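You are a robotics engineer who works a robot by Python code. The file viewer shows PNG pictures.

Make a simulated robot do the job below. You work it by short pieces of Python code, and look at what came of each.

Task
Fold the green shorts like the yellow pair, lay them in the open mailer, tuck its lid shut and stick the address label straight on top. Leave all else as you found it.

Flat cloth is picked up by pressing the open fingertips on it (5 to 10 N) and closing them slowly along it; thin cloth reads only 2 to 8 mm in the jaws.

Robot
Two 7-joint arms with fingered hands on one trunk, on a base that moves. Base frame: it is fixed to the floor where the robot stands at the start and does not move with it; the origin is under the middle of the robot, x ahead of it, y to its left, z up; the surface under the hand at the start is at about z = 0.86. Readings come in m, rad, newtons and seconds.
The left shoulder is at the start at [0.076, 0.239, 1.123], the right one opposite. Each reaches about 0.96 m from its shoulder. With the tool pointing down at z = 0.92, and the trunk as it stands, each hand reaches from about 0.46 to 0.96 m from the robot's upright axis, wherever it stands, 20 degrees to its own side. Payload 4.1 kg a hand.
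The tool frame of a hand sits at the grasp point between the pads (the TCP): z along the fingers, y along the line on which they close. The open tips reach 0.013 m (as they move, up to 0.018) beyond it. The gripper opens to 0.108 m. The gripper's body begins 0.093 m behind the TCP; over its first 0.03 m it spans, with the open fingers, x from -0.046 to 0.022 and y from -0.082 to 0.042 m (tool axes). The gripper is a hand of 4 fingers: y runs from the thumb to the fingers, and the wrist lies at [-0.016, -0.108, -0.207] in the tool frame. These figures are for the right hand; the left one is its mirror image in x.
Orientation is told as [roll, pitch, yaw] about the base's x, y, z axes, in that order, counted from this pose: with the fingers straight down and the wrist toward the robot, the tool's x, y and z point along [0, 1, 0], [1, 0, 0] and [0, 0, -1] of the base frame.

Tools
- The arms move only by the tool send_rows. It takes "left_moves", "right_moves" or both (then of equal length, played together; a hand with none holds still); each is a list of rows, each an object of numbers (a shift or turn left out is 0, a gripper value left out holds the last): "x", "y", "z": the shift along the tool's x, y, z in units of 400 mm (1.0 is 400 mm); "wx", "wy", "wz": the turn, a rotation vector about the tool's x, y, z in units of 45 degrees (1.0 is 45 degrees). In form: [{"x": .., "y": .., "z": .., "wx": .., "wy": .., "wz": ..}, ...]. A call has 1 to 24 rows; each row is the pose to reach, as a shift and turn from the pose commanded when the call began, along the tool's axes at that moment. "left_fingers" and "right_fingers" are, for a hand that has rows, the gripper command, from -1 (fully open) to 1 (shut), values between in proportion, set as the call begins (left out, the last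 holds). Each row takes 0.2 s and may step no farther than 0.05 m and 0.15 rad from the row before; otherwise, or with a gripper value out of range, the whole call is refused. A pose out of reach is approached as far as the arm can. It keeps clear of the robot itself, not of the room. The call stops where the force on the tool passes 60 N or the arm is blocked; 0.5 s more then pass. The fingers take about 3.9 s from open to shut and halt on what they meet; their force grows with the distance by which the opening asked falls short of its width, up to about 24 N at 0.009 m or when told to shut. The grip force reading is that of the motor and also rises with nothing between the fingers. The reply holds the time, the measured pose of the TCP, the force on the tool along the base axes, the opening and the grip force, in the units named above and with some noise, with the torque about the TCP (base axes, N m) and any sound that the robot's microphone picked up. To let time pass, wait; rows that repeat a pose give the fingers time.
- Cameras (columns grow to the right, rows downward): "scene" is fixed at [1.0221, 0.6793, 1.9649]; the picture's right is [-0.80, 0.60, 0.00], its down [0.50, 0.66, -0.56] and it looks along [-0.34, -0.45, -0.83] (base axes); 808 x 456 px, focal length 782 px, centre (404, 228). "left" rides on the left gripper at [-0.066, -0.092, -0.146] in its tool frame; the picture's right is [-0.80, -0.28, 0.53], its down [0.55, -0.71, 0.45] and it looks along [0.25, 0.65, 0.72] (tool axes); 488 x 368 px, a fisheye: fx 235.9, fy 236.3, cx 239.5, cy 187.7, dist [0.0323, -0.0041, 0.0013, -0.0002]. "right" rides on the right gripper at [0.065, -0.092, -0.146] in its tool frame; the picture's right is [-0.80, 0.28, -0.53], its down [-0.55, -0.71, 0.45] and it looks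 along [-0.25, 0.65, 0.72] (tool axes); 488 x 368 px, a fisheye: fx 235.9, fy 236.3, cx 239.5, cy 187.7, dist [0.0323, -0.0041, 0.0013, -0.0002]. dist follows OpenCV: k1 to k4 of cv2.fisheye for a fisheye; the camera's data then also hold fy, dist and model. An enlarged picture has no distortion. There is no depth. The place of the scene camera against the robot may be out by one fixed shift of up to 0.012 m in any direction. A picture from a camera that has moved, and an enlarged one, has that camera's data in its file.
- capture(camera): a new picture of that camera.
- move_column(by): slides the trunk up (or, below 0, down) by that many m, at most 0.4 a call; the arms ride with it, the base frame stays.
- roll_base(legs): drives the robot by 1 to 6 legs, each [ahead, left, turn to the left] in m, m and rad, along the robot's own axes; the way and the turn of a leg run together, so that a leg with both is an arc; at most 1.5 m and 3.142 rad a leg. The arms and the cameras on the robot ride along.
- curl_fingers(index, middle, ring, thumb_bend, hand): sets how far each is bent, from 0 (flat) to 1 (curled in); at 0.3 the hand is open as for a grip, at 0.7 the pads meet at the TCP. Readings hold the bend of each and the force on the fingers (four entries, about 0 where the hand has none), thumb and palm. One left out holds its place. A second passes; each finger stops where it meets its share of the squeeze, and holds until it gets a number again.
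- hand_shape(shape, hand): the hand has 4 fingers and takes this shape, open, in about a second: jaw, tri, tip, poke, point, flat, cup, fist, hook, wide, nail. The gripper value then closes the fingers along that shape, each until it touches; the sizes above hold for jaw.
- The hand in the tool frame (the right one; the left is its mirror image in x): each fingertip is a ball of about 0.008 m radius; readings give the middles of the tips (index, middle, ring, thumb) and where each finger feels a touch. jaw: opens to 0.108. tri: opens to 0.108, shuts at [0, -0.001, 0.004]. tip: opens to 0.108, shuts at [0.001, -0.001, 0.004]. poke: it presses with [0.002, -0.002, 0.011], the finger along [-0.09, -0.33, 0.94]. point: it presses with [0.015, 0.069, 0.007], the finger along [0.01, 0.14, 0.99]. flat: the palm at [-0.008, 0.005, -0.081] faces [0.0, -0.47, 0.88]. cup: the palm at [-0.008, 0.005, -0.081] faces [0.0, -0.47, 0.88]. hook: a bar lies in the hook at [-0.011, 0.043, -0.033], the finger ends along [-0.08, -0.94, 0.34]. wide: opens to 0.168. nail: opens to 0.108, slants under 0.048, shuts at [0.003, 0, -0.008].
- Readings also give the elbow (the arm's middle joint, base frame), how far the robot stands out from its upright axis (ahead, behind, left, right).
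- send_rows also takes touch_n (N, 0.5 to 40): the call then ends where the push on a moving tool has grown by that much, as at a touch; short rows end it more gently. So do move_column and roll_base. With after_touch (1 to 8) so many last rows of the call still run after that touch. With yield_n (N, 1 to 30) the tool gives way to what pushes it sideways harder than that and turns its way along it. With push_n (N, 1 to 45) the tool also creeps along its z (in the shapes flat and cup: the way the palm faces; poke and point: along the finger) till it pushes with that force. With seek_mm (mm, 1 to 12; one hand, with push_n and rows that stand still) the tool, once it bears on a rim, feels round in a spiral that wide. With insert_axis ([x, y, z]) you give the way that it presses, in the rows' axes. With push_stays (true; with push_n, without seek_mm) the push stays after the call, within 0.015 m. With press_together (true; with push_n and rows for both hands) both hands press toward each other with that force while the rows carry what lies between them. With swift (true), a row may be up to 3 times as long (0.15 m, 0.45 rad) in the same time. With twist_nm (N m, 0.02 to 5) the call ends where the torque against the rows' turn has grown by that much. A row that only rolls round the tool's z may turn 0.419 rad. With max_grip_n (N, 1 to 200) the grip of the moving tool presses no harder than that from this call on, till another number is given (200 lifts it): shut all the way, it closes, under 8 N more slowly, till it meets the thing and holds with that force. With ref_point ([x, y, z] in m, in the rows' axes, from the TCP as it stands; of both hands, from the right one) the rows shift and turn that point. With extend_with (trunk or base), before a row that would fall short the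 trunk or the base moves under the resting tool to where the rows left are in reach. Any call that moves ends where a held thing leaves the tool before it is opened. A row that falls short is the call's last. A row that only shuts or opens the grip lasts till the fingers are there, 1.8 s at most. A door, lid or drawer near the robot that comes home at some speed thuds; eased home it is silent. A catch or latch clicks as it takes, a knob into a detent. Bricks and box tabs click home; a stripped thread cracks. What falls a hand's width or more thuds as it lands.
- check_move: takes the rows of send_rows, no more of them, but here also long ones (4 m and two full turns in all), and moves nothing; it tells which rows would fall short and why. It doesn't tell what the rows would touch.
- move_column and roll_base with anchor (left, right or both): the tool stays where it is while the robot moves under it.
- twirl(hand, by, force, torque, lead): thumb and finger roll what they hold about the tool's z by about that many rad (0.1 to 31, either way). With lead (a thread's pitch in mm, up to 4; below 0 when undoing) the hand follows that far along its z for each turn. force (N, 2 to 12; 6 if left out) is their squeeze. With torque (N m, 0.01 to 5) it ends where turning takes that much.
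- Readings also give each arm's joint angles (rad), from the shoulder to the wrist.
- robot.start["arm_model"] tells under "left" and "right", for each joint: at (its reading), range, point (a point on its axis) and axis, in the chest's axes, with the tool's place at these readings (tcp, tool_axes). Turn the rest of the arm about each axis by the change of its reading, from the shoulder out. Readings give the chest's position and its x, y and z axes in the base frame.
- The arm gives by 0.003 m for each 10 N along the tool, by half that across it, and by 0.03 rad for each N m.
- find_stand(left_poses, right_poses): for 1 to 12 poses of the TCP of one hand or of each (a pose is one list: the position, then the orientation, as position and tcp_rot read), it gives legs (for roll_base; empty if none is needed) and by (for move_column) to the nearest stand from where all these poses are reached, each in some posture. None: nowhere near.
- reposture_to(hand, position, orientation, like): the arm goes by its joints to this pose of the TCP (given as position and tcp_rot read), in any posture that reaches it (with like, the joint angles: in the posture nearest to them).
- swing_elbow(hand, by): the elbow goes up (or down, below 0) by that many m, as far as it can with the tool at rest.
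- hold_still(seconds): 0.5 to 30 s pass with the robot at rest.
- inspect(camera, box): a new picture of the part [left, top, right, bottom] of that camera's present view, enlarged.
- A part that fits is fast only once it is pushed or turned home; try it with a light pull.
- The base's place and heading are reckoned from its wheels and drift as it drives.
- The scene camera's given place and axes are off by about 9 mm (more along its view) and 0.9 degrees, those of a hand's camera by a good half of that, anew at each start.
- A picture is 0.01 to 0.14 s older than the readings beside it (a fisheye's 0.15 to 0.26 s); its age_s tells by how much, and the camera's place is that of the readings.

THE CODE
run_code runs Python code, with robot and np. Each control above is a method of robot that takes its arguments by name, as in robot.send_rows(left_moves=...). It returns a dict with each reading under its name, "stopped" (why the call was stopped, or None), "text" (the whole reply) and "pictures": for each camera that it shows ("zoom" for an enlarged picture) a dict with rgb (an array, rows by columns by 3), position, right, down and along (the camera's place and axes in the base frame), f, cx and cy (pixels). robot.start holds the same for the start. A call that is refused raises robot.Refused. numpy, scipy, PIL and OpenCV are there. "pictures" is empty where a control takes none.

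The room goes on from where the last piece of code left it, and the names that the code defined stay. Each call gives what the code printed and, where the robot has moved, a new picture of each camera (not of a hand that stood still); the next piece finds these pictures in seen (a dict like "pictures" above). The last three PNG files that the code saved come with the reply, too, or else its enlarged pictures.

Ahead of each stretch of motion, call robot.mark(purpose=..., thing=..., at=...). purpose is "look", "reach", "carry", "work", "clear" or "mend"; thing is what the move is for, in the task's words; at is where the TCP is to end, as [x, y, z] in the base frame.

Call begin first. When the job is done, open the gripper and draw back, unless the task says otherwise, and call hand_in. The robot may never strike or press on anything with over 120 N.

Request:
begin()

```text
The code runs in /workdir/runs/start0.
time_s: 0.0
left_position: [0.4848, 0.47, 1.1069]
left_tcp_rot: [-0.002, 0.0, 0.0]
left_contact_force: [0.0, 0.0, 0.0]
left_moment: [0.0, 0.0, 0.0]
left_width: 0.1076
left_grip_force: 0.1
left_shape: jaw
left_bend: [0.3, 0.3, 0.3, 0.3]
left_finger forces: [0.0, 0.0, 0.1, 0.1, 0.0, 0.0]
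left_fingertips: [[-0.0094, 0.0604, 0.0038], [0.0101, 0.0617, 0.0045], [0.028, 0.0615, 0.0], [0.0074, -0.0613, 0.0022]]
left_joint angles: [0.276, 1.424, 0.422, 2.248, 1.452, -1.707, 0.681]
left_elbow: [0.146, 0.616, 1.093]
right_position: [0.5587, -0.0619, 1.1472]
right_tcp_rot: [-0.002, 0.0, 0.0]
right_contact_force: [0.0, 0.0, 0.0]
right_moment: [0.0, 0.0, 0.0]
right_width: 0.1078
right_grip_force: 0.1
right_shape: jaw
right_bend: [0.3, 0.3, 0.3, 0.3]
right_finger forces: [0.0, 0.0, 0.0, 0.0, 0.0, 0.0]
right_fingertips: [[0.0083, 0.0615, 0.0046], [-0.0098, 0.0621, 0.0043], [-0.0285, 0.0617, 0.0005], [-0.0072, -0.0616, 0.0021]]
right_joint angles: [1.733, 0.908, -0.963, 1.815, -1.796, 1.733, -1.911]
right_elbow: [0.413, -0.4, 1.273]
trunk travel left (down, up): [-0.629, 0.311]
robot x, y, heading: [-0.0007, -0.001, 0.002]
stands out: [0.64, 0.29, 0.7, 0.47]
chest position: [0.0038, 0.0016, 1.1222]
chest axes: [[1.0, 0.0, -0.0034], [0.0, 1.0, -0.0014], [0.0034, 0.0014, 1.0]]
at 0 s; pictures: scene, right, left
```

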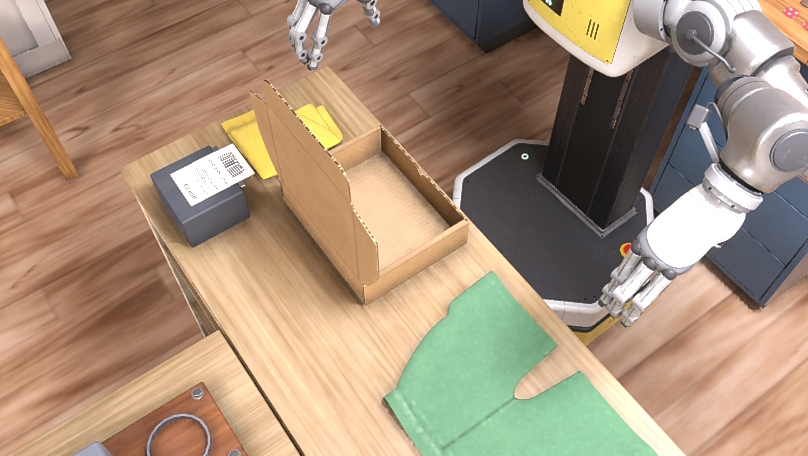

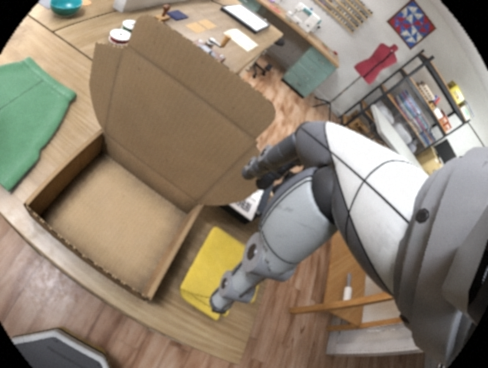

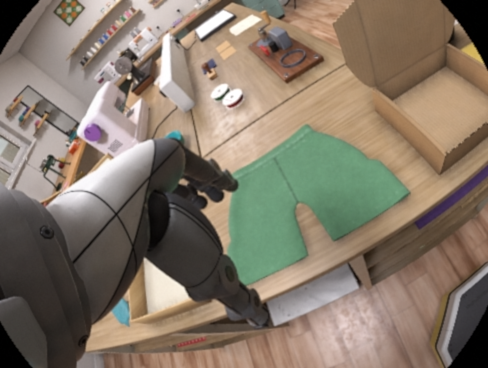

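```python
import json
print(robot.start.keys())
for k,v in robot.start['pictures'].items():
    print(k,{a:(b if a!='rgb' else b.shape) for a,b in v.items()})
print(robot.start['arm_model'])
r=robot.inspect(camera='scene',box=[200,70,380,200])
r=robot.inspect(camera='scene',box=[130,120,290,260])
r=robot.inspect(camera='scene',box=[230,60,490,320])
```

```text
dict_keys(['stopped', 'text', 'time_s', 'left_position', 'left_tcp_rot', 'left_contact_force', 'left_moment', 'left_width', 'left_grip_force', 'left_shape', 'left_bend', 'left_finger forces', 'left_fingertips', 'left_joint angles', 'left_elbow', 'right_position', 'right_tcp_rot', 'right_contact_force', 'right_moment', 'right_width', 'right_grip_force', 'right_shape', 'right_bend', 'right_finger forces', 'right_fingertips', 'right_joint angles', 'right_elbow', 'trunk travel left (down, up)', 'robot x, y, heading', 'stands out', 'chest position', 'chest axes', 'pictures', 'arm_model'])
scene {'position': array([1.0221, 0.6793, 1.9649]), 'right': array([-0.7985,  0.602 ,  0.    ]), 'down': array([ 0.4983,  0.661 , -0.561 ]), 'along': array([-0.3377, -0.448 , -0.8278]), 'f': 782.1, 'cx': 404.0, 'cy': 228.0, 'age_s': 0.028, 'rgb': (456, 808, 3)}
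right {'position': array([0.4664, 0.0029, 1.2934]), 'right': array([ 0.2825, -0.7975,  0.5331]), 'down': array([-0.7046, -0.5496, -0.4489]), 'along': array([ 0.651 , -0.2488, -0.7171]), 'f': 235.9, 'cx': 239.5, 'cy': 187.7, 'fy': 236.3, 'dist': array([ 0.0323, -0.0041,  0.0013, -0.0002]), 'model': 'fisheye', 'age_s': 0.245, 'rgb': (368, 488, 3)}
left {'position': array([0.3927, 0.4043, 1.2531]), 'right': array([-0.2815, -0.7981, -0.5328]), 'down': array([-0.7047,  0.5488, -0.4497]), 'along': array([ 0.6512,  0.2489, -0.7169]), 'f': 235.9, 'cx': 239.5, 'cy': 187.7, 'fy': 236.3, 'dist': array([ 0.0323, -0.0041,  0.0013, -0.0002]), 'model': 'fisheye', 'age_s': 0.187, 'rgb': (368, 488, 3)}
{'left': {'at': [0.27576, 1.42367, 0.42237, 2.24729, 1.45211, -1.70606, 0.68015], 'range': [[-1.15192, 2.96706], [-0.40143, 2.56563], [-2.56563, 2.56563], [0.03491, 2.51327], [-2.86234, 2.86234], [-2.00713, 2.00713], [-3.00197, 3.00197]], 'point': [[0.0662, 0.1641, 0.0008], [0.0721, 0.2374, 0.0017], [0.0857, 0.3505, -0.0132], [0.1418, 0.6141, -0.0278], [0.216, 0.5721, 0.0421], [0.3676, 0.4826, 0.1959], [0.401, 0.4827, 0.1522]], 'axis': [[0.001, -0.9549, -0.2969], [0.9613, -0.0809, 0.2634], [-0.1182, -0.9846, 0.1292], [0.6211, -0.1748, -0.764], [-0.5301, 0.6243, -0.5738], [-0.4997, -0.7767, -0.3835], [-0.6073, -0.0016, 0.7945]], 'slides': [False, False, False, False, False, False, False], 'tcp': [0.4772, 0.4668, -0.0104], 'tool_axes': [[-0.0001, 1.0, 0.0019], [1.0, 0.0001, 0.0069], [0.0069, 0.0019, -1.0]]}, 'right': {'at': [1.73259, 0.90827, -0.96272, 1.81532, -1.79664, 1.73346, -1.91044], 'range': [[-1.15192, 2.96706], [-0.40143, 2.56563], [-2.56563, 2.56563], [0.03491, 2.51327], [-2.86234, 2.86234], [-2.00713, 2.00713], [-3.00197, 3.00197]], 'point': [[0.0662, -0.1673, 0.0003], [0.0876, -0.2334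, 0.0244], [0.1805, -0.2917, 0.0585], [0.4089, -0.4014, 0.1512], [0.4537, -0.3124, 0.1983], [0.4413, -0.0819, 0.2352], [0.4747, -0.0818, 0.1914]], 'axis': [[-0.001, -0.9558, 0.2942], [0.1643, -0.2903, -0.9427], [0.8089, -0.5073, 0.2972], [-0.4573, -0.2252, 0.8603], [0.1627, 0.9299, 0.3299], [-0.7497, 0.3339, -0.5714], [0.6067, 0.0017, -0.7949]], 'slides': [False, False, False, False, False, False, False], 'tcp': [0.5508, -0.0652, 0.0289], 'tool_axes': [[-0.0004, 1.0, 0.0019], [1.0, 0.0004, 0.0061], [0.0061, 0.0019, -1.0]]}}
at 0 s; pictures: 002_zoom.png, 003_zoom.png, 004_zoom.png
```

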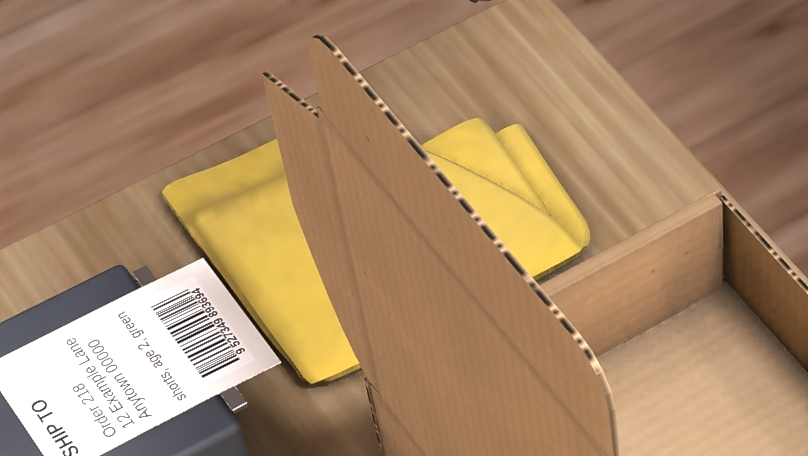

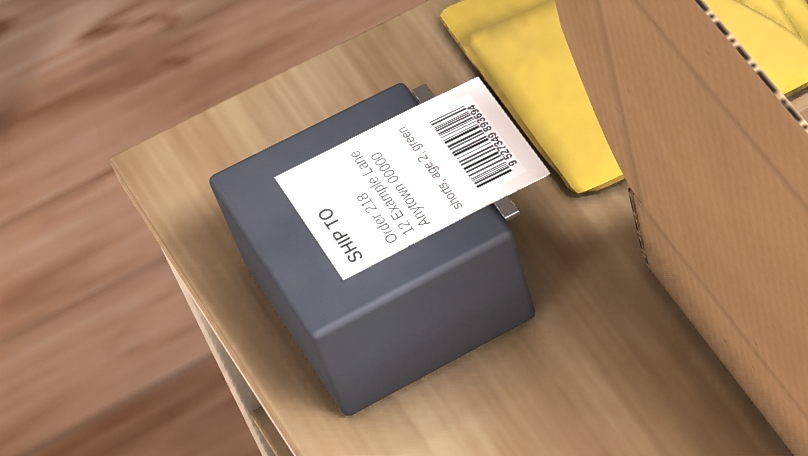

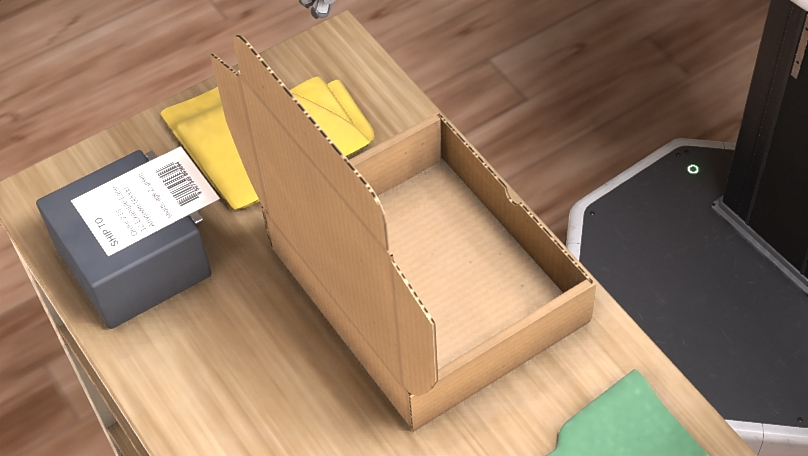

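```python
S=robot.start['pictures']
r1=robot.inspect(camera='right',box=[160,200,290,340])
r2=robot.inspect(camera='right',box=[10,0,300,320])
r3=robot.inspect(camera='left',box=[210,100,430,300])
for r in (r1,r2,r3):
    print({a:(b if a!='rgb' else b.shape) for a,b in r['pictures']['zoom'].items()})
```

```text
{'position': array([0.4664, 0.0029, 1.2934]), 'right': array([ 0.2825, -0.7975,  0.5331]), 'down': array([-0.7046, -0.5496, -0.4489]), 'along': array([ 0.651 , -0.2488, -0.7171]), 'f': 678.7, 'cx': 295.8, 'cy': -35.5, 'age_s': 0.245, 'rgb': (488, 488, 3)}
{'position': array([0.4664, 0.0029, 1.2934]), 'right': array([ 0.2825, -0.7975,  0.5331]), 'down': array([-0.7046, -0.5496, -0.4489]), 'along': array([ 0.651 , -0.2488, -0.7171]), 'f': 157.9, 'cx': 338.5, 'cy': 338.5, 'age_s': 0.245, 'rgb': (488, 488, 3)}
{'position': array([0.3927, 0.4043, 1.2531]), 'right': array([-0.2815, -0.7981, -0.5328]), 'down': array([-0.7047,  0.5488, -0.4497]), 'along': array([ 0.6512,  0.2489, -0.7169]), 'f': 389.3, 'cx': 52.4, 'cy': 211.8, 'age_s': 0.187, 'rgb': (488, 488, 3)}
at 0 s; pictures: 005_zoom.png, 006_zoom.png, 007_zoom.png
```

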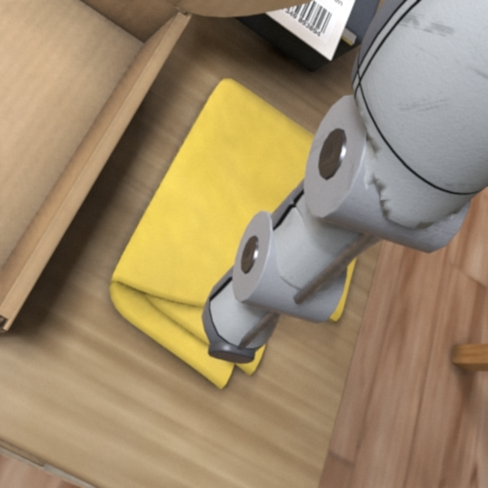

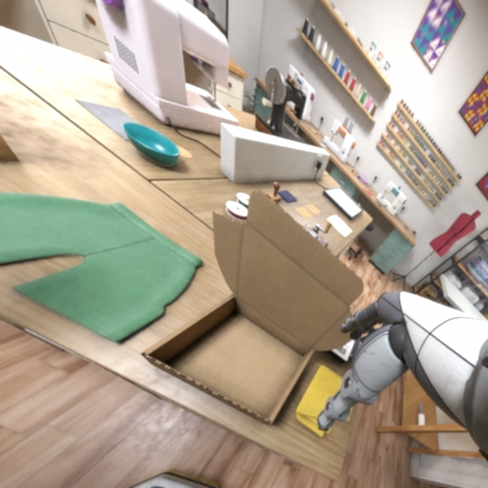

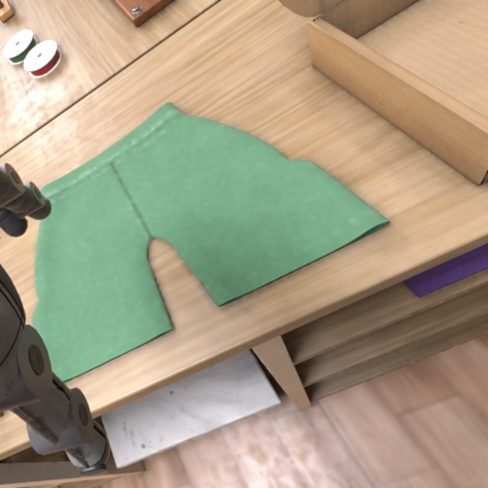

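```python
import cv2
from PIL import Image
from scipy.spatial.transform import Rotation as Rot
def camR(p):
    M=np.array([p['right'],p['down'],p['along']],float)
    u,s,vt=np.linalg.svd(M); return u@vt
def proj(p,X):
    X=np.asarray(X,float); c=(X-p['position'])@camR(p).T
    if p.get('model')=='fisheye':
        r=np.hypot(c[...,0],c[...,1]); th=np.arctan2(r,c[...,2]); k=p['dist']
        td=th*(1+k[0]*th**2+k[1]*th**4+k[2]*th**6+k[3]*th**8)
        s=td/np.maximum(r,1e-9)
        return np.stack([p['f']*c[...,0]*s+p['cx'],p['fy']*c[...,1]*s+p['cy']],-1)
    z=np.where(c[...,2]>1e-4,c[...,2],1e-4)
    return np.stack([p['f']*c[...,0]/z+p['cx'],p['f']*c[...,1]/z+p['cy']],-1)
def ray(p,uv):
    u,v=uv
    if p.get('model')=='fisheye':
        x=(u-p['cx'])/p['f']; y=(v-p['cy'])/p['fy']; td=np.hypot(x,y); th=td; k=p['dist']
        for _ in range(20):
            th=td/(1+k[0]*th**2+k[1]*th**4+k[2]*th**6+k[3]*th**8)
        d=np.array([x/max(td,1e-9)*np.sin(th),y/max(td,1e-9)*np.sin(th),np.cos(th)])
    else:
        d=np.array([(u-p['cx'])/p['f'],(v-p['cy'])/p['f'],1.]); d/=np.linalg.norm(d)
    return d@camR(p)
def onz(p,uv,z):
    d=ray(p,uv); o=np.asarray(p['position']); return o+d*(z-o[2])/d[2]
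def tri(obs):
    A=np.zeros((3,3));b=np.zeros(3)
    for p,uv in obs:
        d=ray(p,uv); M=np.eye(3)-np.outer(d,d); A+=M; b+=M@np.asarray(p['position'])
    X=np.linalg.solve(A,b)
    res=[np.linalg.norm(np.cross(X-p['position'],ray(p,uv))) for p,uv in obs]
    return X,np.round(res,4)
def topview(p,x0,x1,y0,y1,z,res=0.001,grid=0.05):
    # image up = +x, image left = +y
    xs=np.arange(x1,x0,-res); ys=np.arange(y1,y0,-res)
    XX,YY=np.meshgrid(xs,ys,indexing='ij')
    uv=proj(p,np.stack([XX,YY,np.full_like(XX,z)],-1)).astype(np.float32)
    im=cv2.remap(np.ascontiguousarray(p['rgb']),uv[...,0],uv[...,1],cv2.INTER_CUBIC).copy()
    if grid:
        ov=im.copy()
        for x in np.arange(np.ceil(x0/grid)*grid,x1,grid):
            r=int(round((x1-x)/res)); cv2.line(ov,(0,r),(im.shape[1],r),(0,0,255),1)
        for y in np.arange(np.ceil(y0/grid)*grid,y1,grid):
            c=int(round((y1-y)/res)); cv2.line(ov,(c,0),(c,im.shape[0]),(0,0,255),1)
        im=cv2.addWeighted(ov,0.3,im,0.7,0)
        for x in np.arange(np.ceil(x0/grid)*grid,x1,grid):
            r=int(round((x1-x)/res)); cv2.putText(im,'%.2f'%x,(0,r-2),0,0.38,(255,0,0),1)
        for y in np.arange(np.ceil(y0/grid)*grid,y1,grid):
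            c=int(round((y1-y)/res)); cv2.putText(im,'%.2f'%y,(c+1,11),0,0.38,(255,0,0),1)
    return im
def save(im,name): Image.fromarray(im).save(name)
for k in S: save(topview(S[k],0.35,1.05,-0.45,0.85,0.86),'top_%s.png'%k)
```

```text
at 0 s; pictures: top_scene.png, top_right.png, top_left.png
```

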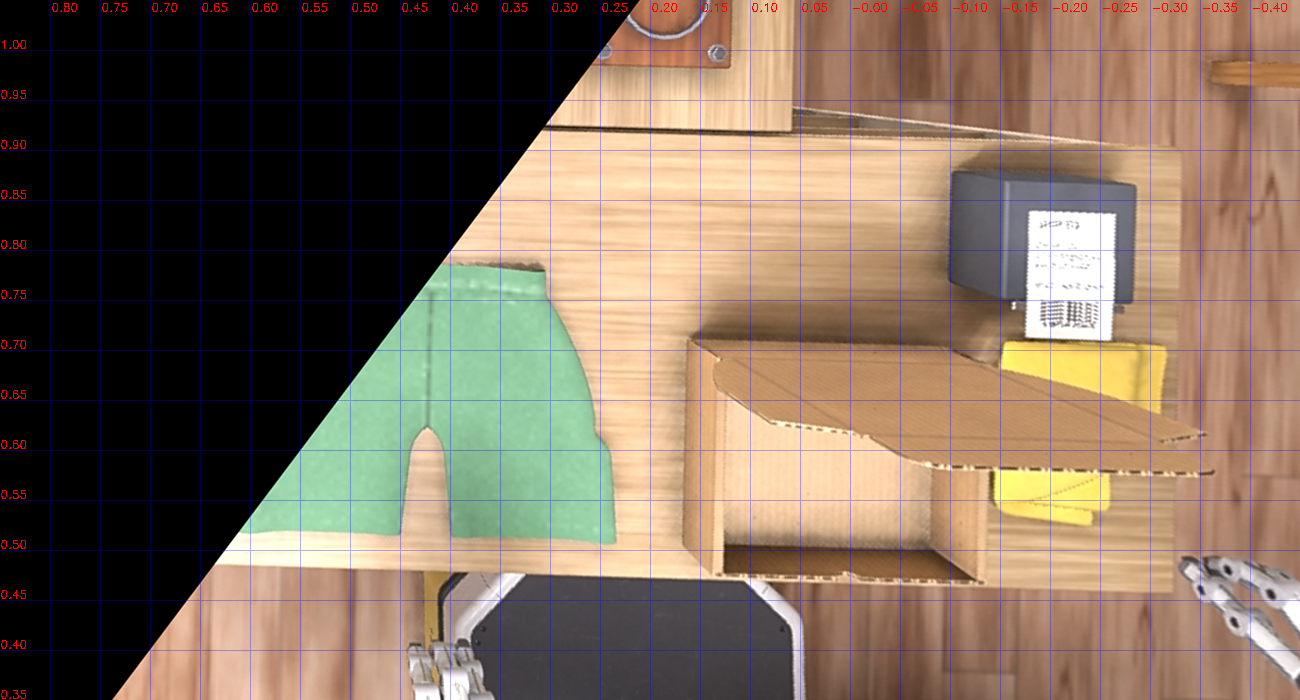

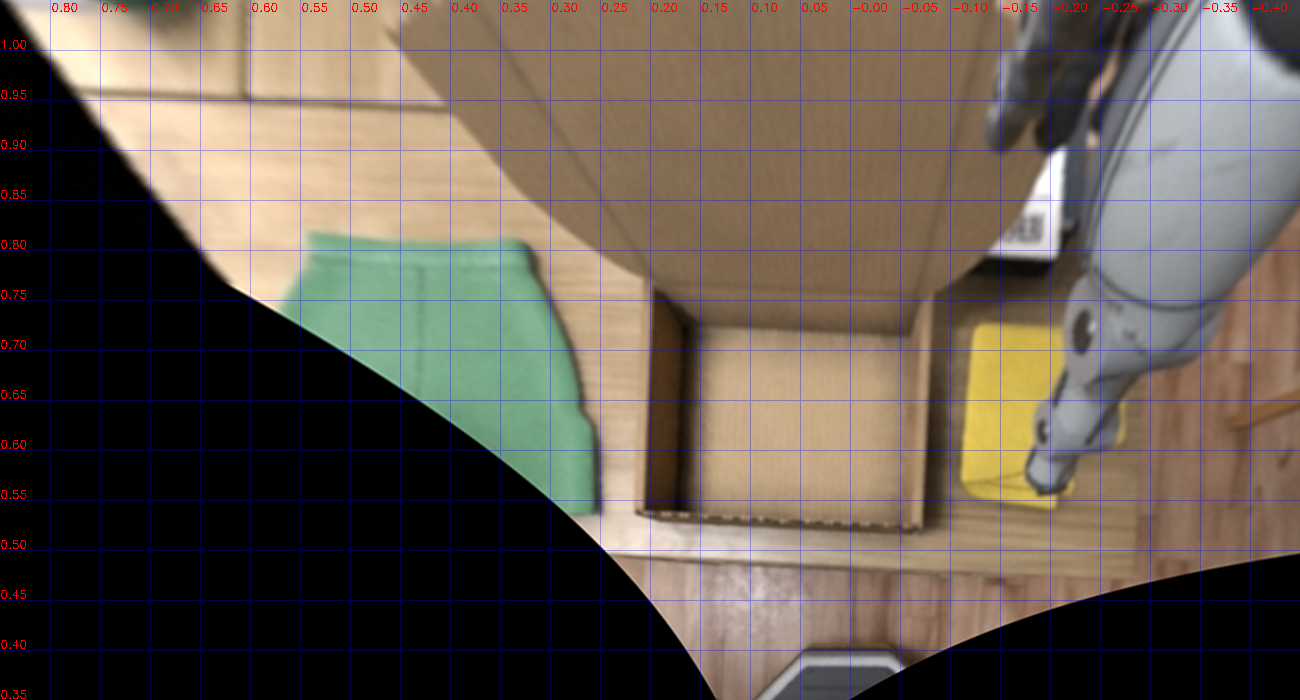

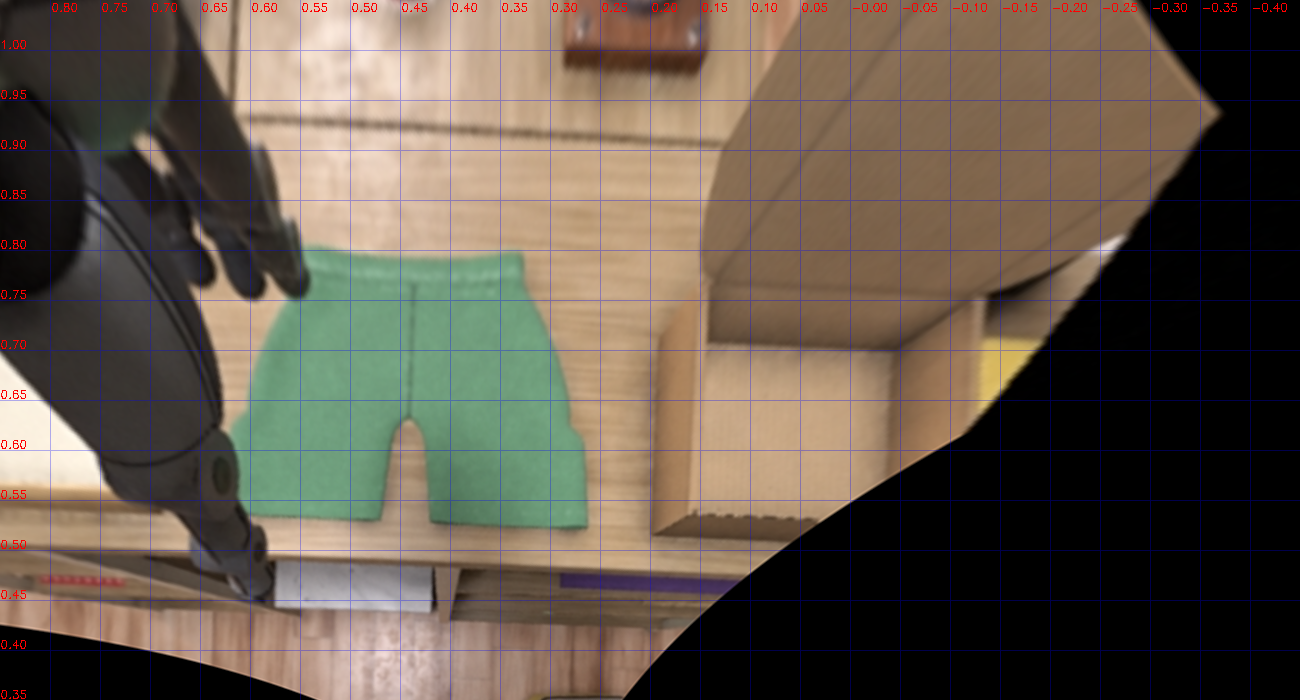

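```python
z1=robot.inspect(camera='scene',box=[280,90,360,160])['pictures']['zoom']
z2=robot.inspect(camera='scene',box=[212,100,300,190])['pictures']['zoom']
z3=robot.inspect(camera='right',box=[172,255,250,330])['pictures']['zoom']
```

```text
at 0 s; pictures: 008_zoom.png, 009_zoom.png, 010_zoom.png
```

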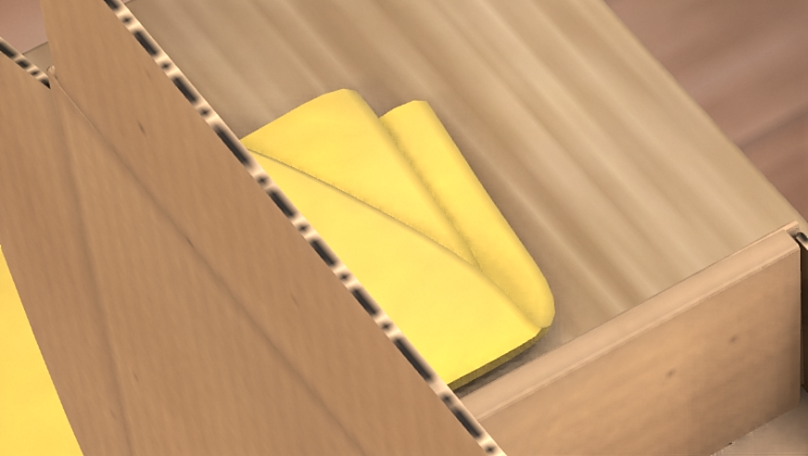

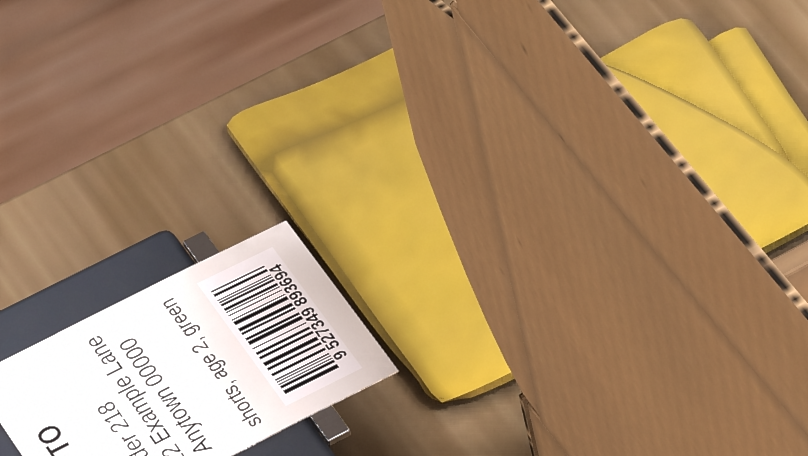

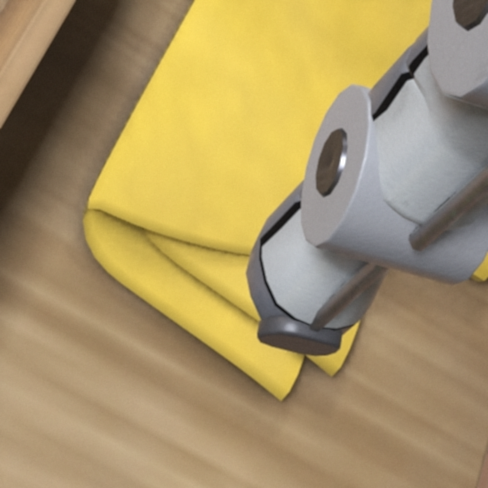

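```python
zr1=robot.inspect(camera='right',box=[75,5,290,220])['pictures']['zoom']
zr2=robot.inspect(camera='right',box=[15,120,215,320])['pictures']['zoom']
zl1=robot.inspect(camera='left',box=[320,0,488,180])['pictures']['zoom']
```

```text
at 0 s; pictures: 011_zoom.png, 012_zoom.png, 013_zoom.png
```

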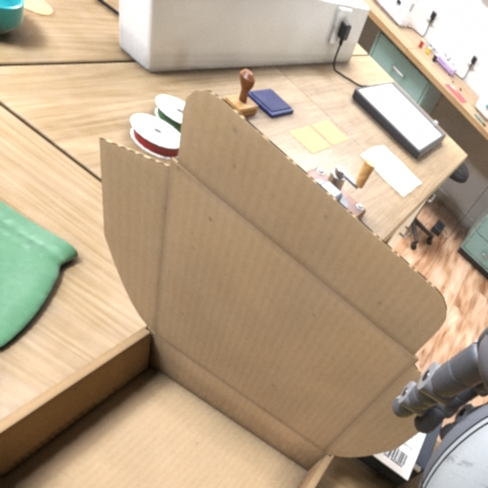

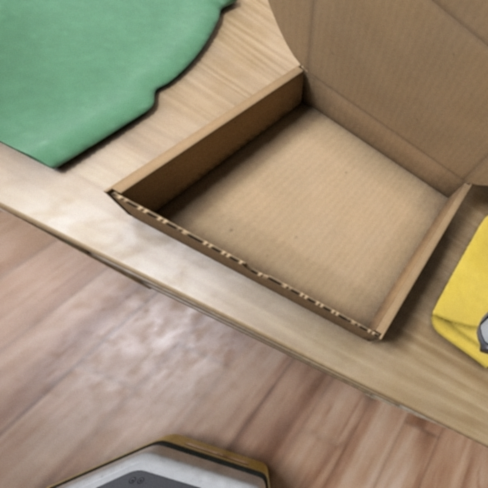

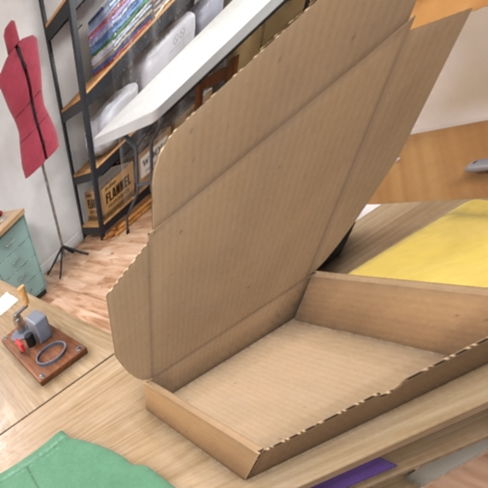

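```python
zs1=robot.inspect(camera='scene',box=[300,160,480,310])['pictures']['zoom']
zs2=robot.inspect(camera='scene',box=[230,70,400,210])['pictures']['zoom']
zs3=robot.inspect(camera='scene',box=[370,256,690,456])['pictures']['zoom']
```

```text
at 0 s; pictures: 014_zoom.png, 015_zoom.png, 016_zoom.png
```

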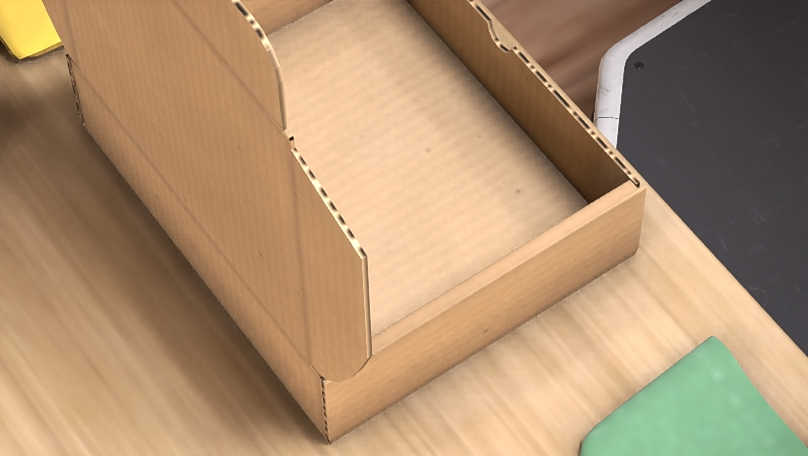

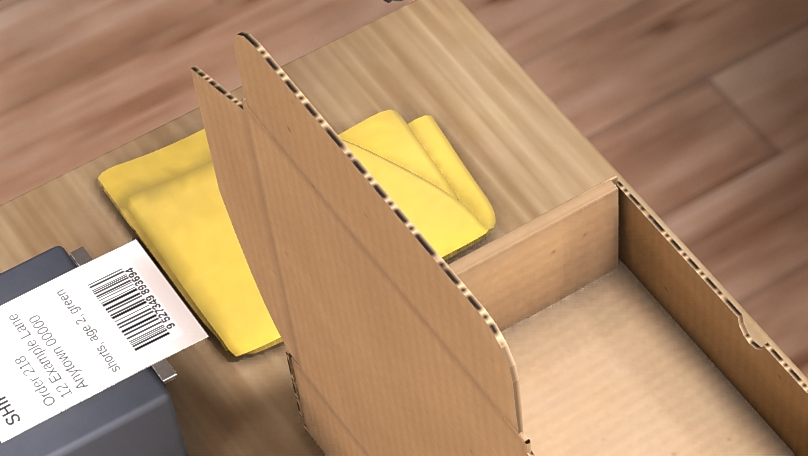

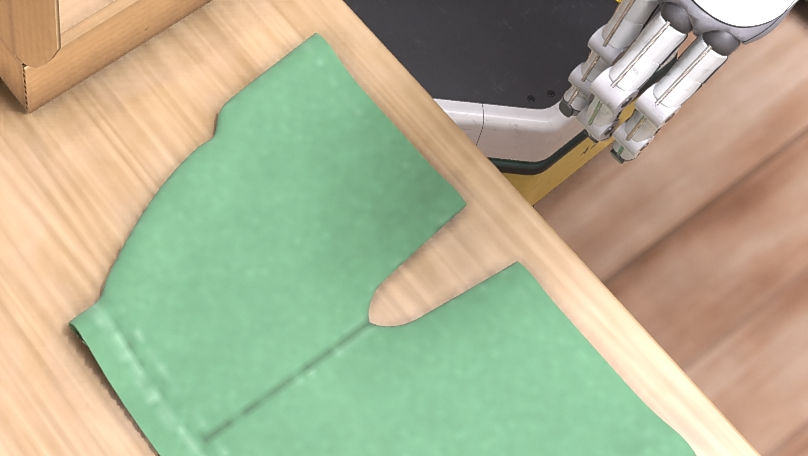

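```python
from scipy.optimize import least_squares
zl3=r3['pictures']['zoom']; zry=r1['pictures']['zoom']
for z,c in ((zs1,'scene'),(zs2,'scene'),(zs3,'scene'),(z1,'scene'),(z2,'scene'),(zr1,'right'),(zr2,'right'),(z3,'right'),(zry,'right'),(zl1,'left'),(zl3,'left')): z['cam']=c
for k in S: S[k]['cam']=k
OBS={
'FLt':[(zs1,(645,187)),(zr2,(110,192)),(zl1,(259,450))],
'FLb':[(zs1,(637,253)),(zl1,(246,478)),(zl3,(479,184))],
'BLb':[(zs1,(329,443)),(zl1,(145,408)),(zl3,(312,66))],
'BLt':[(zs1,(323,378)),(zl1,(145,382)),(zr2,(302,67)),(zl3,(309,23))],
'FRt':[(zs2,(616,178)),(zr2,(381,340)),(zry,(5,332))],
'BRt':[(zs2,(288,353)),(zl1,(316,272)),(zr2,(470,184))],
'wingL':[(zs1,(365,256)),(zr1,(101,139)),(zl1,(107,296))],
'lidL':[(zs1,(291,140)),(zr1,(176,161)),(zl1,(151,233))],
'lidR':[(zs2,(244,103)),(zr1,(415,359)),(zl1,(412,20))],
'wingR':[(zs2,(193,68)),(zl1,(472,10))],
'hemRo':[(zs3,(317,34)),(zl3,(389,222)),(zr2,(56,167))],
'hemRi':[(zs3,(466,204)),(zl3,(219,305))],
'hemLi':[(zs3,(520,262)),(zl3,(173,329))],
'crotch':[(zs3,(369,322)),(zl3,(152,238))],
'waistR':[(zs3,(70,323)),(zl3,(170,102)),(zr1,(76,255))],
'y1':[(z1,(424,101)),(z3,(283,399))],
'y2':[(z1,(352,90)),(z3,(333,375))],
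'y3':[(z2,(443,400)),(zry,(226,79))],
'labA':[(z2,(398,372)),(zry,(331,60))],
}
for k,o in OBS.items():
    X,res=tri(o); print(k,X.round(4),res)
```

```text
FLt [0.5183 0.183  0.9269] [0.0136 0.0088 0.0139]
FLb [0.5135 0.1912 0.8663] [0.017  0.0078 0.0092]
BLb [0.7139 0.1818 0.8593] [0.0164 0.0083 0.0084]
BLt [0.7177 0.1767 0.9187] [0.0172 0.0095 0.0094 0.0117]
FRt [ 0.5108 -0.058   0.9546] [0.0056 0.0024 0.0032]
BRt [ 0.709  -0.0739  0.9199] [0.0161 0.0146 0.0064]
wingL [0.7159 0.2156 1.0903] [0.0101 0.0054 0.0126]
lidL [0.7149 0.16   1.1153] [0.0095 0.0048 0.0118]
lidR [ 0.7088 -0.0642  1.1133] [0.0154 0.0069 0.0123]
wingR [ 0.7066 -0.133   1.08  ] [0.013 0.013]
hemRo [0.5235 0.2525 0.8723] [0.0131 0.0149 0.0124]
hemRi [0.5226 0.4118 0.8826] [0.0066 0.0066]
hemLi [0.5229 0.461  0.8821] [0.0045 0.0045]
crotch [0.6251 0.4329 0.8715] [0.0071 0.0071]
waistR [0.7871 0.3172 0.871 ] [0.0082 0.0123 0.0085]
y1 [ 0.539  -0.1962  0.8967] [0.0092 0.0092]
y2 [ 0.5519 -0.2133  0.8937] [0.01 0.01]
y3 [ 0.713  -0.1278  0.8849] [0.0061 0.0061]
labA [ 0.7322 -0.1546  0.9211] [0.0227 0.0227]
at 0 s; pictures: none, as the robot has not moved
```

```python
R0=np.array([[0,1,0],[1,0,0],[0,0,-1]],float).T   # columns = tool axes
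def Rtool(rpy): return Rot.from_euler('xyz',rpy).as_matrix()@R0
def tips(r,h):
    return np.array(r[h+'_position'])+np.array(r[h+'_fingertips'])@Rtool(r[h+'_tcp_rot']).T
def overlay(p,pts,name,rad=0.008,scale=1):
    im=np.ascontiguousarray(p['rgb']).copy()
    if scale!=1: im=cv2.resize(im,None,fx=scale,fy=scale,interpolation=cv2.INTER_CUBIC)
    for X in pts:
        uv=(proj(p,X)+0.5)*scale-0.5; d=np.linalg.norm(np.array(X)-p['position'])
        cv2.circle(im,(int(round(uv[0])),int(round(uv[1]))),max(2,int(scale*p['f']*rad/d)),(255,0,0),1)
        cv2.circle(im,(int(round(uv[0])),int(round(uv[1]))),1,(255,0,0),-1)
    save(im,name)
zf1=robot.inspect(camera='scene',box=[580,260,690,340])['pictures']['zoom']
zf2=robot.inspect(camera='scene',box=[275,0,400,80])['pictures']['zoom']
zf1['cam']=zf2['cam']='scene'
overlay(zf1,tips(robot.start,'left'),'a.png'); overlay(zf2,tips(robot.start,'right'),'b.png')
print(proj(zf1,tips(robot.start,'left')),proj(zf2,tips(robot.start,'right')))
overlay(S['left'],tips(robot.start,'left'),'c1.png',scale=2);overlay(S['right'],tips(robot.start,'right'),'c2.png',scale=2)
save(np.vstack([np.array(Image.open('c1.png')),np.array(Image.open('c2.png'))]),'c.png')
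import os
overlay(zf1,tips(robot.start,'left'),'a.png'); overlay(zf2,tips(robot.start,'right'),'b.png')
```

```text
[[229.61600534 281.82924336]
 [289.25363711 350.48230618]
 [355.18333233 400.2348524 ]
 [669.02228744  43.19363691]] [[314.63713897 429.59467479]
 [273.73337032 389.49657769]
 [233.97813124 337.05105712]
 [665.86694337 190.26351856]]
at 0 s; pictures: c.png, a.png, b.png
```

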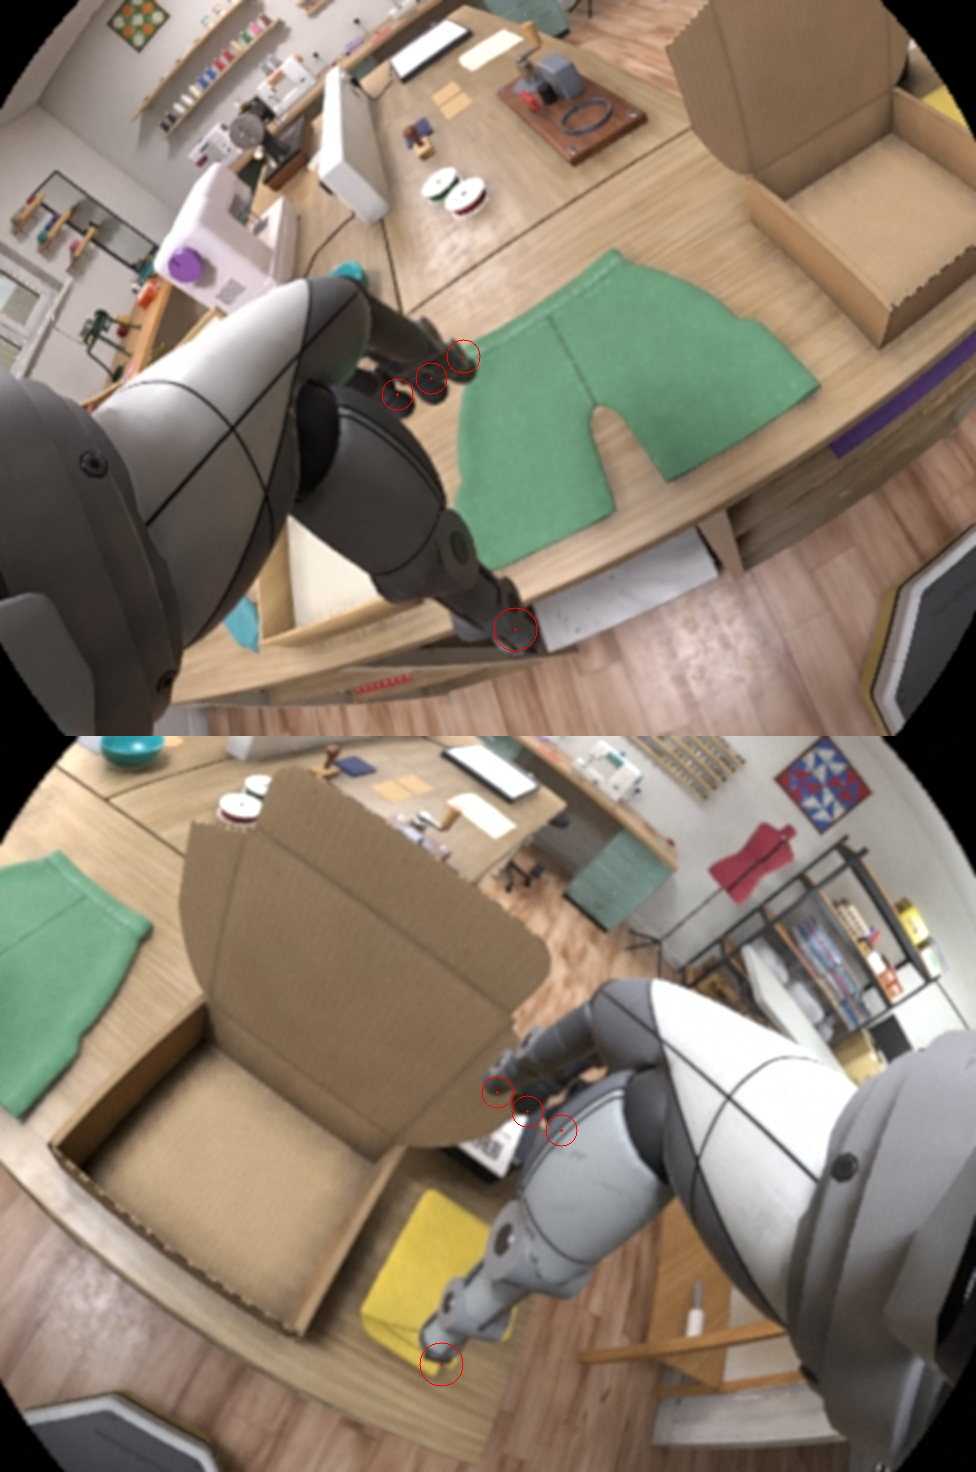

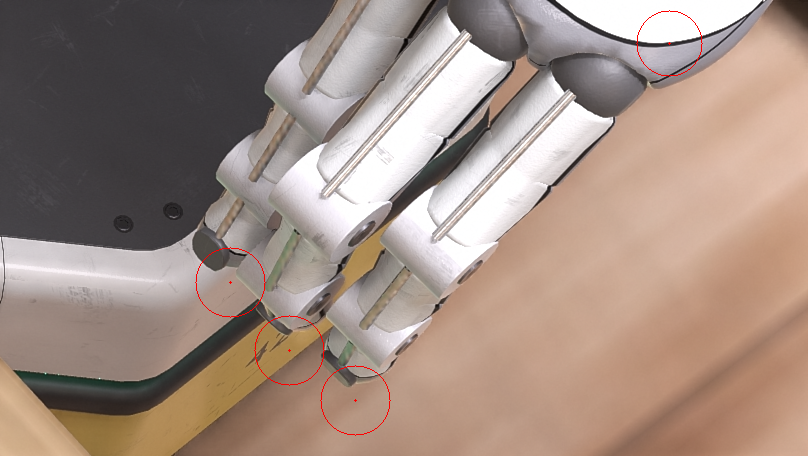

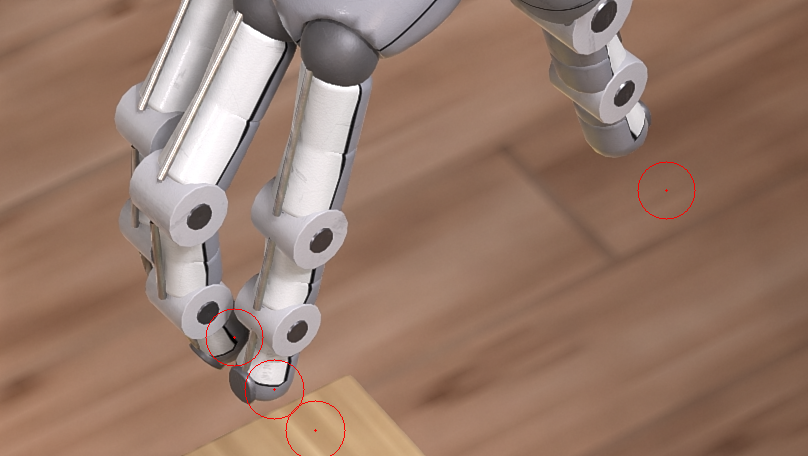

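```python
zt={}
zt['lf']=robot.inspect(camera='left',box=[180,145,260,225])['pictures']['zoom']
zt['lt']=robot.inspect(camera='left',box=[215,270,295,350])['pictures']['zoom']
zt['rf']=robot.inspect(camera='right',box=[220,135,300,215])['pictures']['zoom']
zt['rt']=robot.inspect(camera='right',box=[180,260,260,340])['pictures']['zoom']
ims=[]
for k,z in zt.items():
    h='left' if k[0]=='l' else 'right'; z['cam']=h
    overlay(z,tips(robot.start,h),'t.png'); ims.append(np.array(Image.open('t.png')))
    print(k,proj(z,tips(robot.start,h)).round(0).tolist())
os.remove('t.png')
save(np.vstack([np.hstack(ims[:2]),np.hstack(ims[2:])]),'d.png')
```

```text
lf [[314.0, 203.0], [219.0, 267.0], [118.0, 316.0], [482.0, 1086.0]]
lt [[121.0, -429.0], [49.0, -380.0], [-27.0, -343.0], [248.0, 241.0]]
rf [[168.0, 262.0], [258.0, 321.0], [359.0, 375.0], [-8.0, 1139.0]]
rt [[393.0, -398.0], [464.0, -351.0], [545.0, -308.0], [253.0, 299.0]]
at 0 s; pictures: d.png
```

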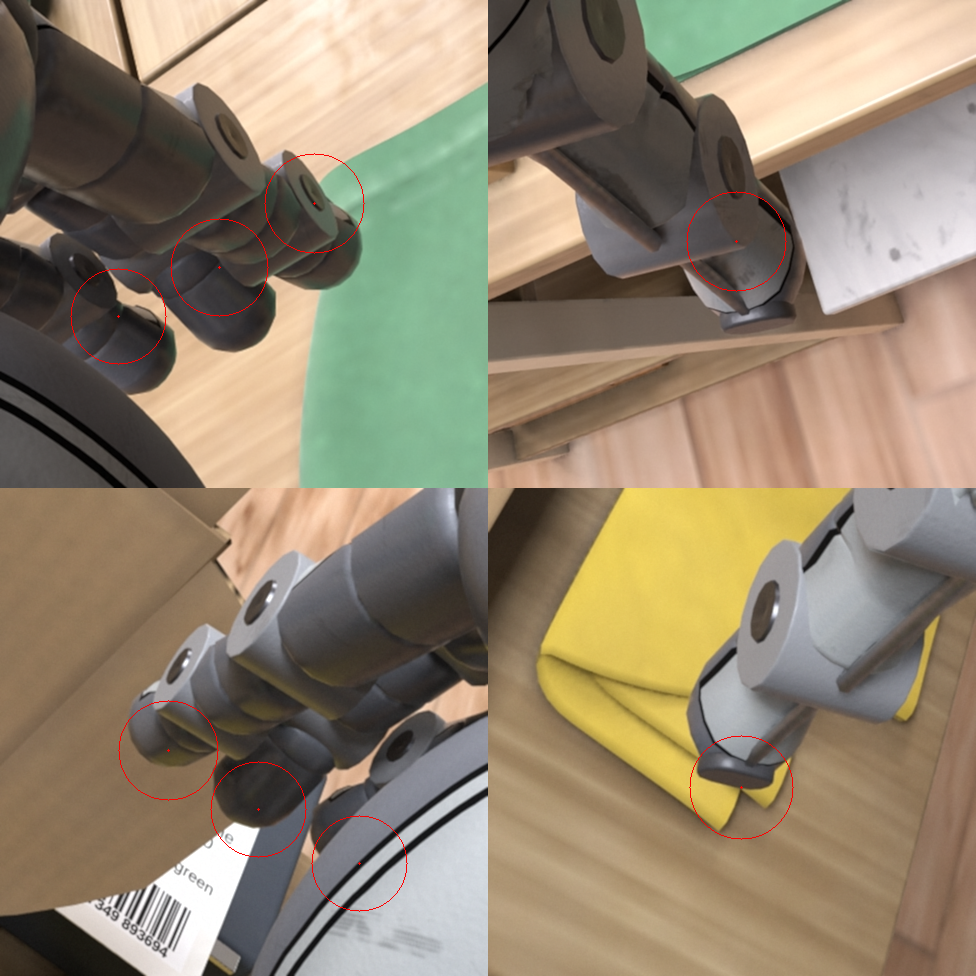

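```python
CAL={c:np.zeros(6) for c in ('scene','left','right')}
def corr(p,cal=None):
    c=(cal or CAL)[p['cam']]; R=camR(p)
    q=dict(p); q['position']=np.asarray(p['position'])+c[:3]@R
    R2=Rot.from_rotvec(c[3:]).as_matrix()@R
    q['right'],q['down'],q['along']=R2
    return q
TL=tips(robot.start,'left');TR=tips(robot.start,'right')
KNOWN=[(zf1,(232,240),TL[0]),(zf1,(293,303),TL[1]),(zf1,(357,353),TL[2]),(zf2,(265,372),TR[0]),(zf2,(218,338),TR[1]),(zf2,(616,128),TR[3]),
(zt['lf'],(316,244),TL[0]),(zt['lf'],(228,305),TL[1]),(zt['lf'],(130,348),TL[2]),(zt['lt'],(260,262),TL[3]),
(zt['rf'],(175,234),TR[0]),(zt['rf'],(260,295),TR[1]),(zt['rf'],(355,342),TR[2]),(zt['rt'],(247,238),TR[3])]
ZC={'FLb':0.86,'BLb':0.86,'hemRo':0.863,'hemRi':0.863,'hemLi':0.863,'crotch':0.863,'waistR':0.864}
def BA(OBS,KNOWN,ZC,ztab_sig=0.01,ztab0=0.0,verbose=True):
    names=list(OBS); X0=np.array([tri([(corr(p),uv) for p,uv in OBS[n]])[0] for n in names])
    cams=['scene','left','right']
    def unpack(v): return {c:v[6*i:6*i+6] for i,c in enumerate(cams)},v[18],v[19:].reshape(-1,3)
    def perp(q,uv,X):
        d=ray(q,uv); w=X-q['position']; return np.cross(w,d),np.linalg.norm(w)
    def f(v):
        cal,dz,X=unpack(v); r=[]
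        cache={}
        def C(p):
            if id(p) not in cache: cache[id(p)]=corr(p,cal)
            return cache[id(p)]
        for n,x in zip(names,X):
            for p,uv in OBS[n]:
                e,L=perp(C(p),uv,x); r+=list(e/(0.001+L*1.0/p['f']))
            if n in ZC: r.append((x[2]-ZC[n]-dz)/0.002)
        for p,uv,x in KNOWN:
            e,L=perp(C(p),uv,x); r+=list(e/0.0015)
        r+=list(cal['scene'][:3]/np.array([0.009,0.009,0.014]))+list(cal['scene'][3:]/0.012)
        for c in cams[1:]: r+=list(cal[c][:3]/0.004)+list(cal[c][3:]/0.008)
        r.append((dz-ztab0)/ztab_sig)
        return np.array(r)
    v0=np.concatenate([np.concatenate([CAL[c] for c in cams]),[0],X0.ravel()])
    s=least_squares(f,v0,loss='soft_l1',x_scale=0.01)
    cal,dz,X=unpack(s.x)
    for c in cams: CAL[c]=cal[c].copy(); print(c,(cal[c][:3]*1000).round(1),np.degrees(cal[c][3:]).round(2))
    print('dz',dz,'cost',s.cost)
    P={}
    for n,x in zip(names,X):
        P[n]=x
        if verbose: print(n,x.round(4),tri([(corr(p),uv) for p,uv in OBS[n]])[1])
    if verbose: print([round(float(np.linalg.norm(perp(corr(p),uv,x)[0])),4) for p,uv,x in KNOWN])
    return P
P=BA(OBS,KNOWN,ZC)
```

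```text
scene [ 1.6 -4.8 21.5] [ 0.79 -0.27 -0.88]
left [-4.  -5.  -6.5] [-0.31 -0.86 -0.  ]
right [ 2.7  4.4 -7.8] [0.07 0.92 0.45]
dz 0.004770928762336355 cost 69.3614015739287
FLt [0.5134 0.1858 0.9253] [0.0021 0.0018 0.0022]
FLb [0.5139 0.1876 0.8645] [0.0007 0.0011 0.0005]
BLb [0.713  0.1785 0.8643] [0.0005 0.0015 0.0015]
BLt [0.7116 0.1762 0.9254] [0.0021 0.0011 0.0011 0.0023]
FRt [ 0.5021 -0.0616  0.9236] [0.0004 0.0007 0.0003]
BRt [ 0.7017 -0.0688  0.9255] [0.0015 0.0019 0.0019]
wingL [0.7113 0.2192 1.0936] [0.0005 0.0004 0.0006]
lidL [0.7099 0.1648 1.1184] [0.0013 0.0012 0.0005]
lidR [ 0.7006 -0.0572  1.118 ] [0.0012 0.0014 0.001 ]
wingR [ 0.6974 -0.1145  1.091 ] [0.0002 0.0002]
hemRo [0.5193 0.2545 0.8682] [0.0013 0.0008 0.0015]
hemRi [0.5267 0.4118 0.8679] [0.0003 0.0003]
hemLi [0.5277 0.4625 0.8678] [0.0009 0.0009]
crotch [0.6308 0.4327 0.8668] [0.0002 0.0002]
waistR [0.7828 0.3181 0.8701] [0.0005 0.0029 0.0032]
y1 [ 0.5298 -0.2015  0.8692] [0.0005 0.0005]
y2 [ 0.5432 -0.2176  0.8686] [0.0009 0.0009]
y3 [ 0.7074 -0.1243  0.8709] [0.0003 0.0003]
labA [ 0.7275 -0.1617  0.9254] [0.0293 0.0293]
[0.0012, 0.0002, 0.0007, 0.001, 0.001, 0.001, 0.0005, 0.0003, 0.0008, 0.0009, 0.0005, 0.0001, 0.0011, 0.0011]
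at 0 s; pictures: none, as the robot has not moved
```

```python
OBS['labA']=[(z2,(288,221)),(zry,(331,60))]
P=BA(OBS,KNOWN,ZC)
for k in S: save(topview(corr(S[k]),0.42,1.0,-0.40,0.85,0.866),'top_%s.png'%k)
```

```text
scene [ 1.  -3.9 21.9] [ 0.75 -0.31 -0.84]
left [-4.1 -5.1 -6.5] [-0.27 -0.88  0.01]
right [ 1.7  4.1 -9.8] [0.14 0.66 0.45]
dz 0.004881464127242344 cost 18.796552033221406
FLt [0.5132 0.1859 0.9254] [0.002  0.0018 0.0023]
FLb [0.5137 0.1876 0.8647] [0.0007 0.0011 0.0005]
BLb [0.7127 0.1787 0.8644] [0.0004 0.0015 0.0015]
BLt [0.7115 0.1762 0.9254] [0.0022 0.0011 0.0013 0.0024]
FRt [ 0.5015 -0.062   0.9227] [0.0002 0.0006 0.0004]
BRt [ 0.7016 -0.069   0.9252] [0.001  0.0017 0.0015]
wingL [0.7113 0.2195 1.0937] [0.0005 0.0004 0.0006]
lidL [0.71   0.1652 1.1186] [0.0012 0.0012 0.0007]
lidR [ 0.7008 -0.0571  1.1181] [0.0009 0.0011 0.001 ]
wingR [ 0.6976 -0.1142  1.091 ] [0.0003 0.0003]
hemRo [0.5192 0.2545 0.8683] [0.0014 0.0009 0.0016]
hemRi [0.5264 0.4118 0.8681] [0.0004 0.0004]
hemLi [0.5274 0.4625 0.8679] [0.0009 0.0009]
crotch [0.6306 0.4328 0.8669] [0.0001 0.0001]
waistR [0.7827 0.3181 0.8701] [0.     0.0029 0.0029]
y1 [ 0.529  -0.2031  0.8675] [0.0002 0.0002]
y2 [ 0.5425 -0.2192  0.867 ] [0.0005 0.0005]
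y3 [ 0.7072 -0.125   0.8703] [0.0003 0.0003]
labA [ 0.7266 -0.1706  0.9362] [0. 0.]
[0.0011, 0.0002, 0.0007, 0.0008, 0.0012, 0.0012, 0.0005, 0.0003, 0.0008, 0.0009, 0.0007, 0.0003, 0.0009, 0.0021]
at 0 s; pictures: top_scene.png, top_right.png, top_left.png
```

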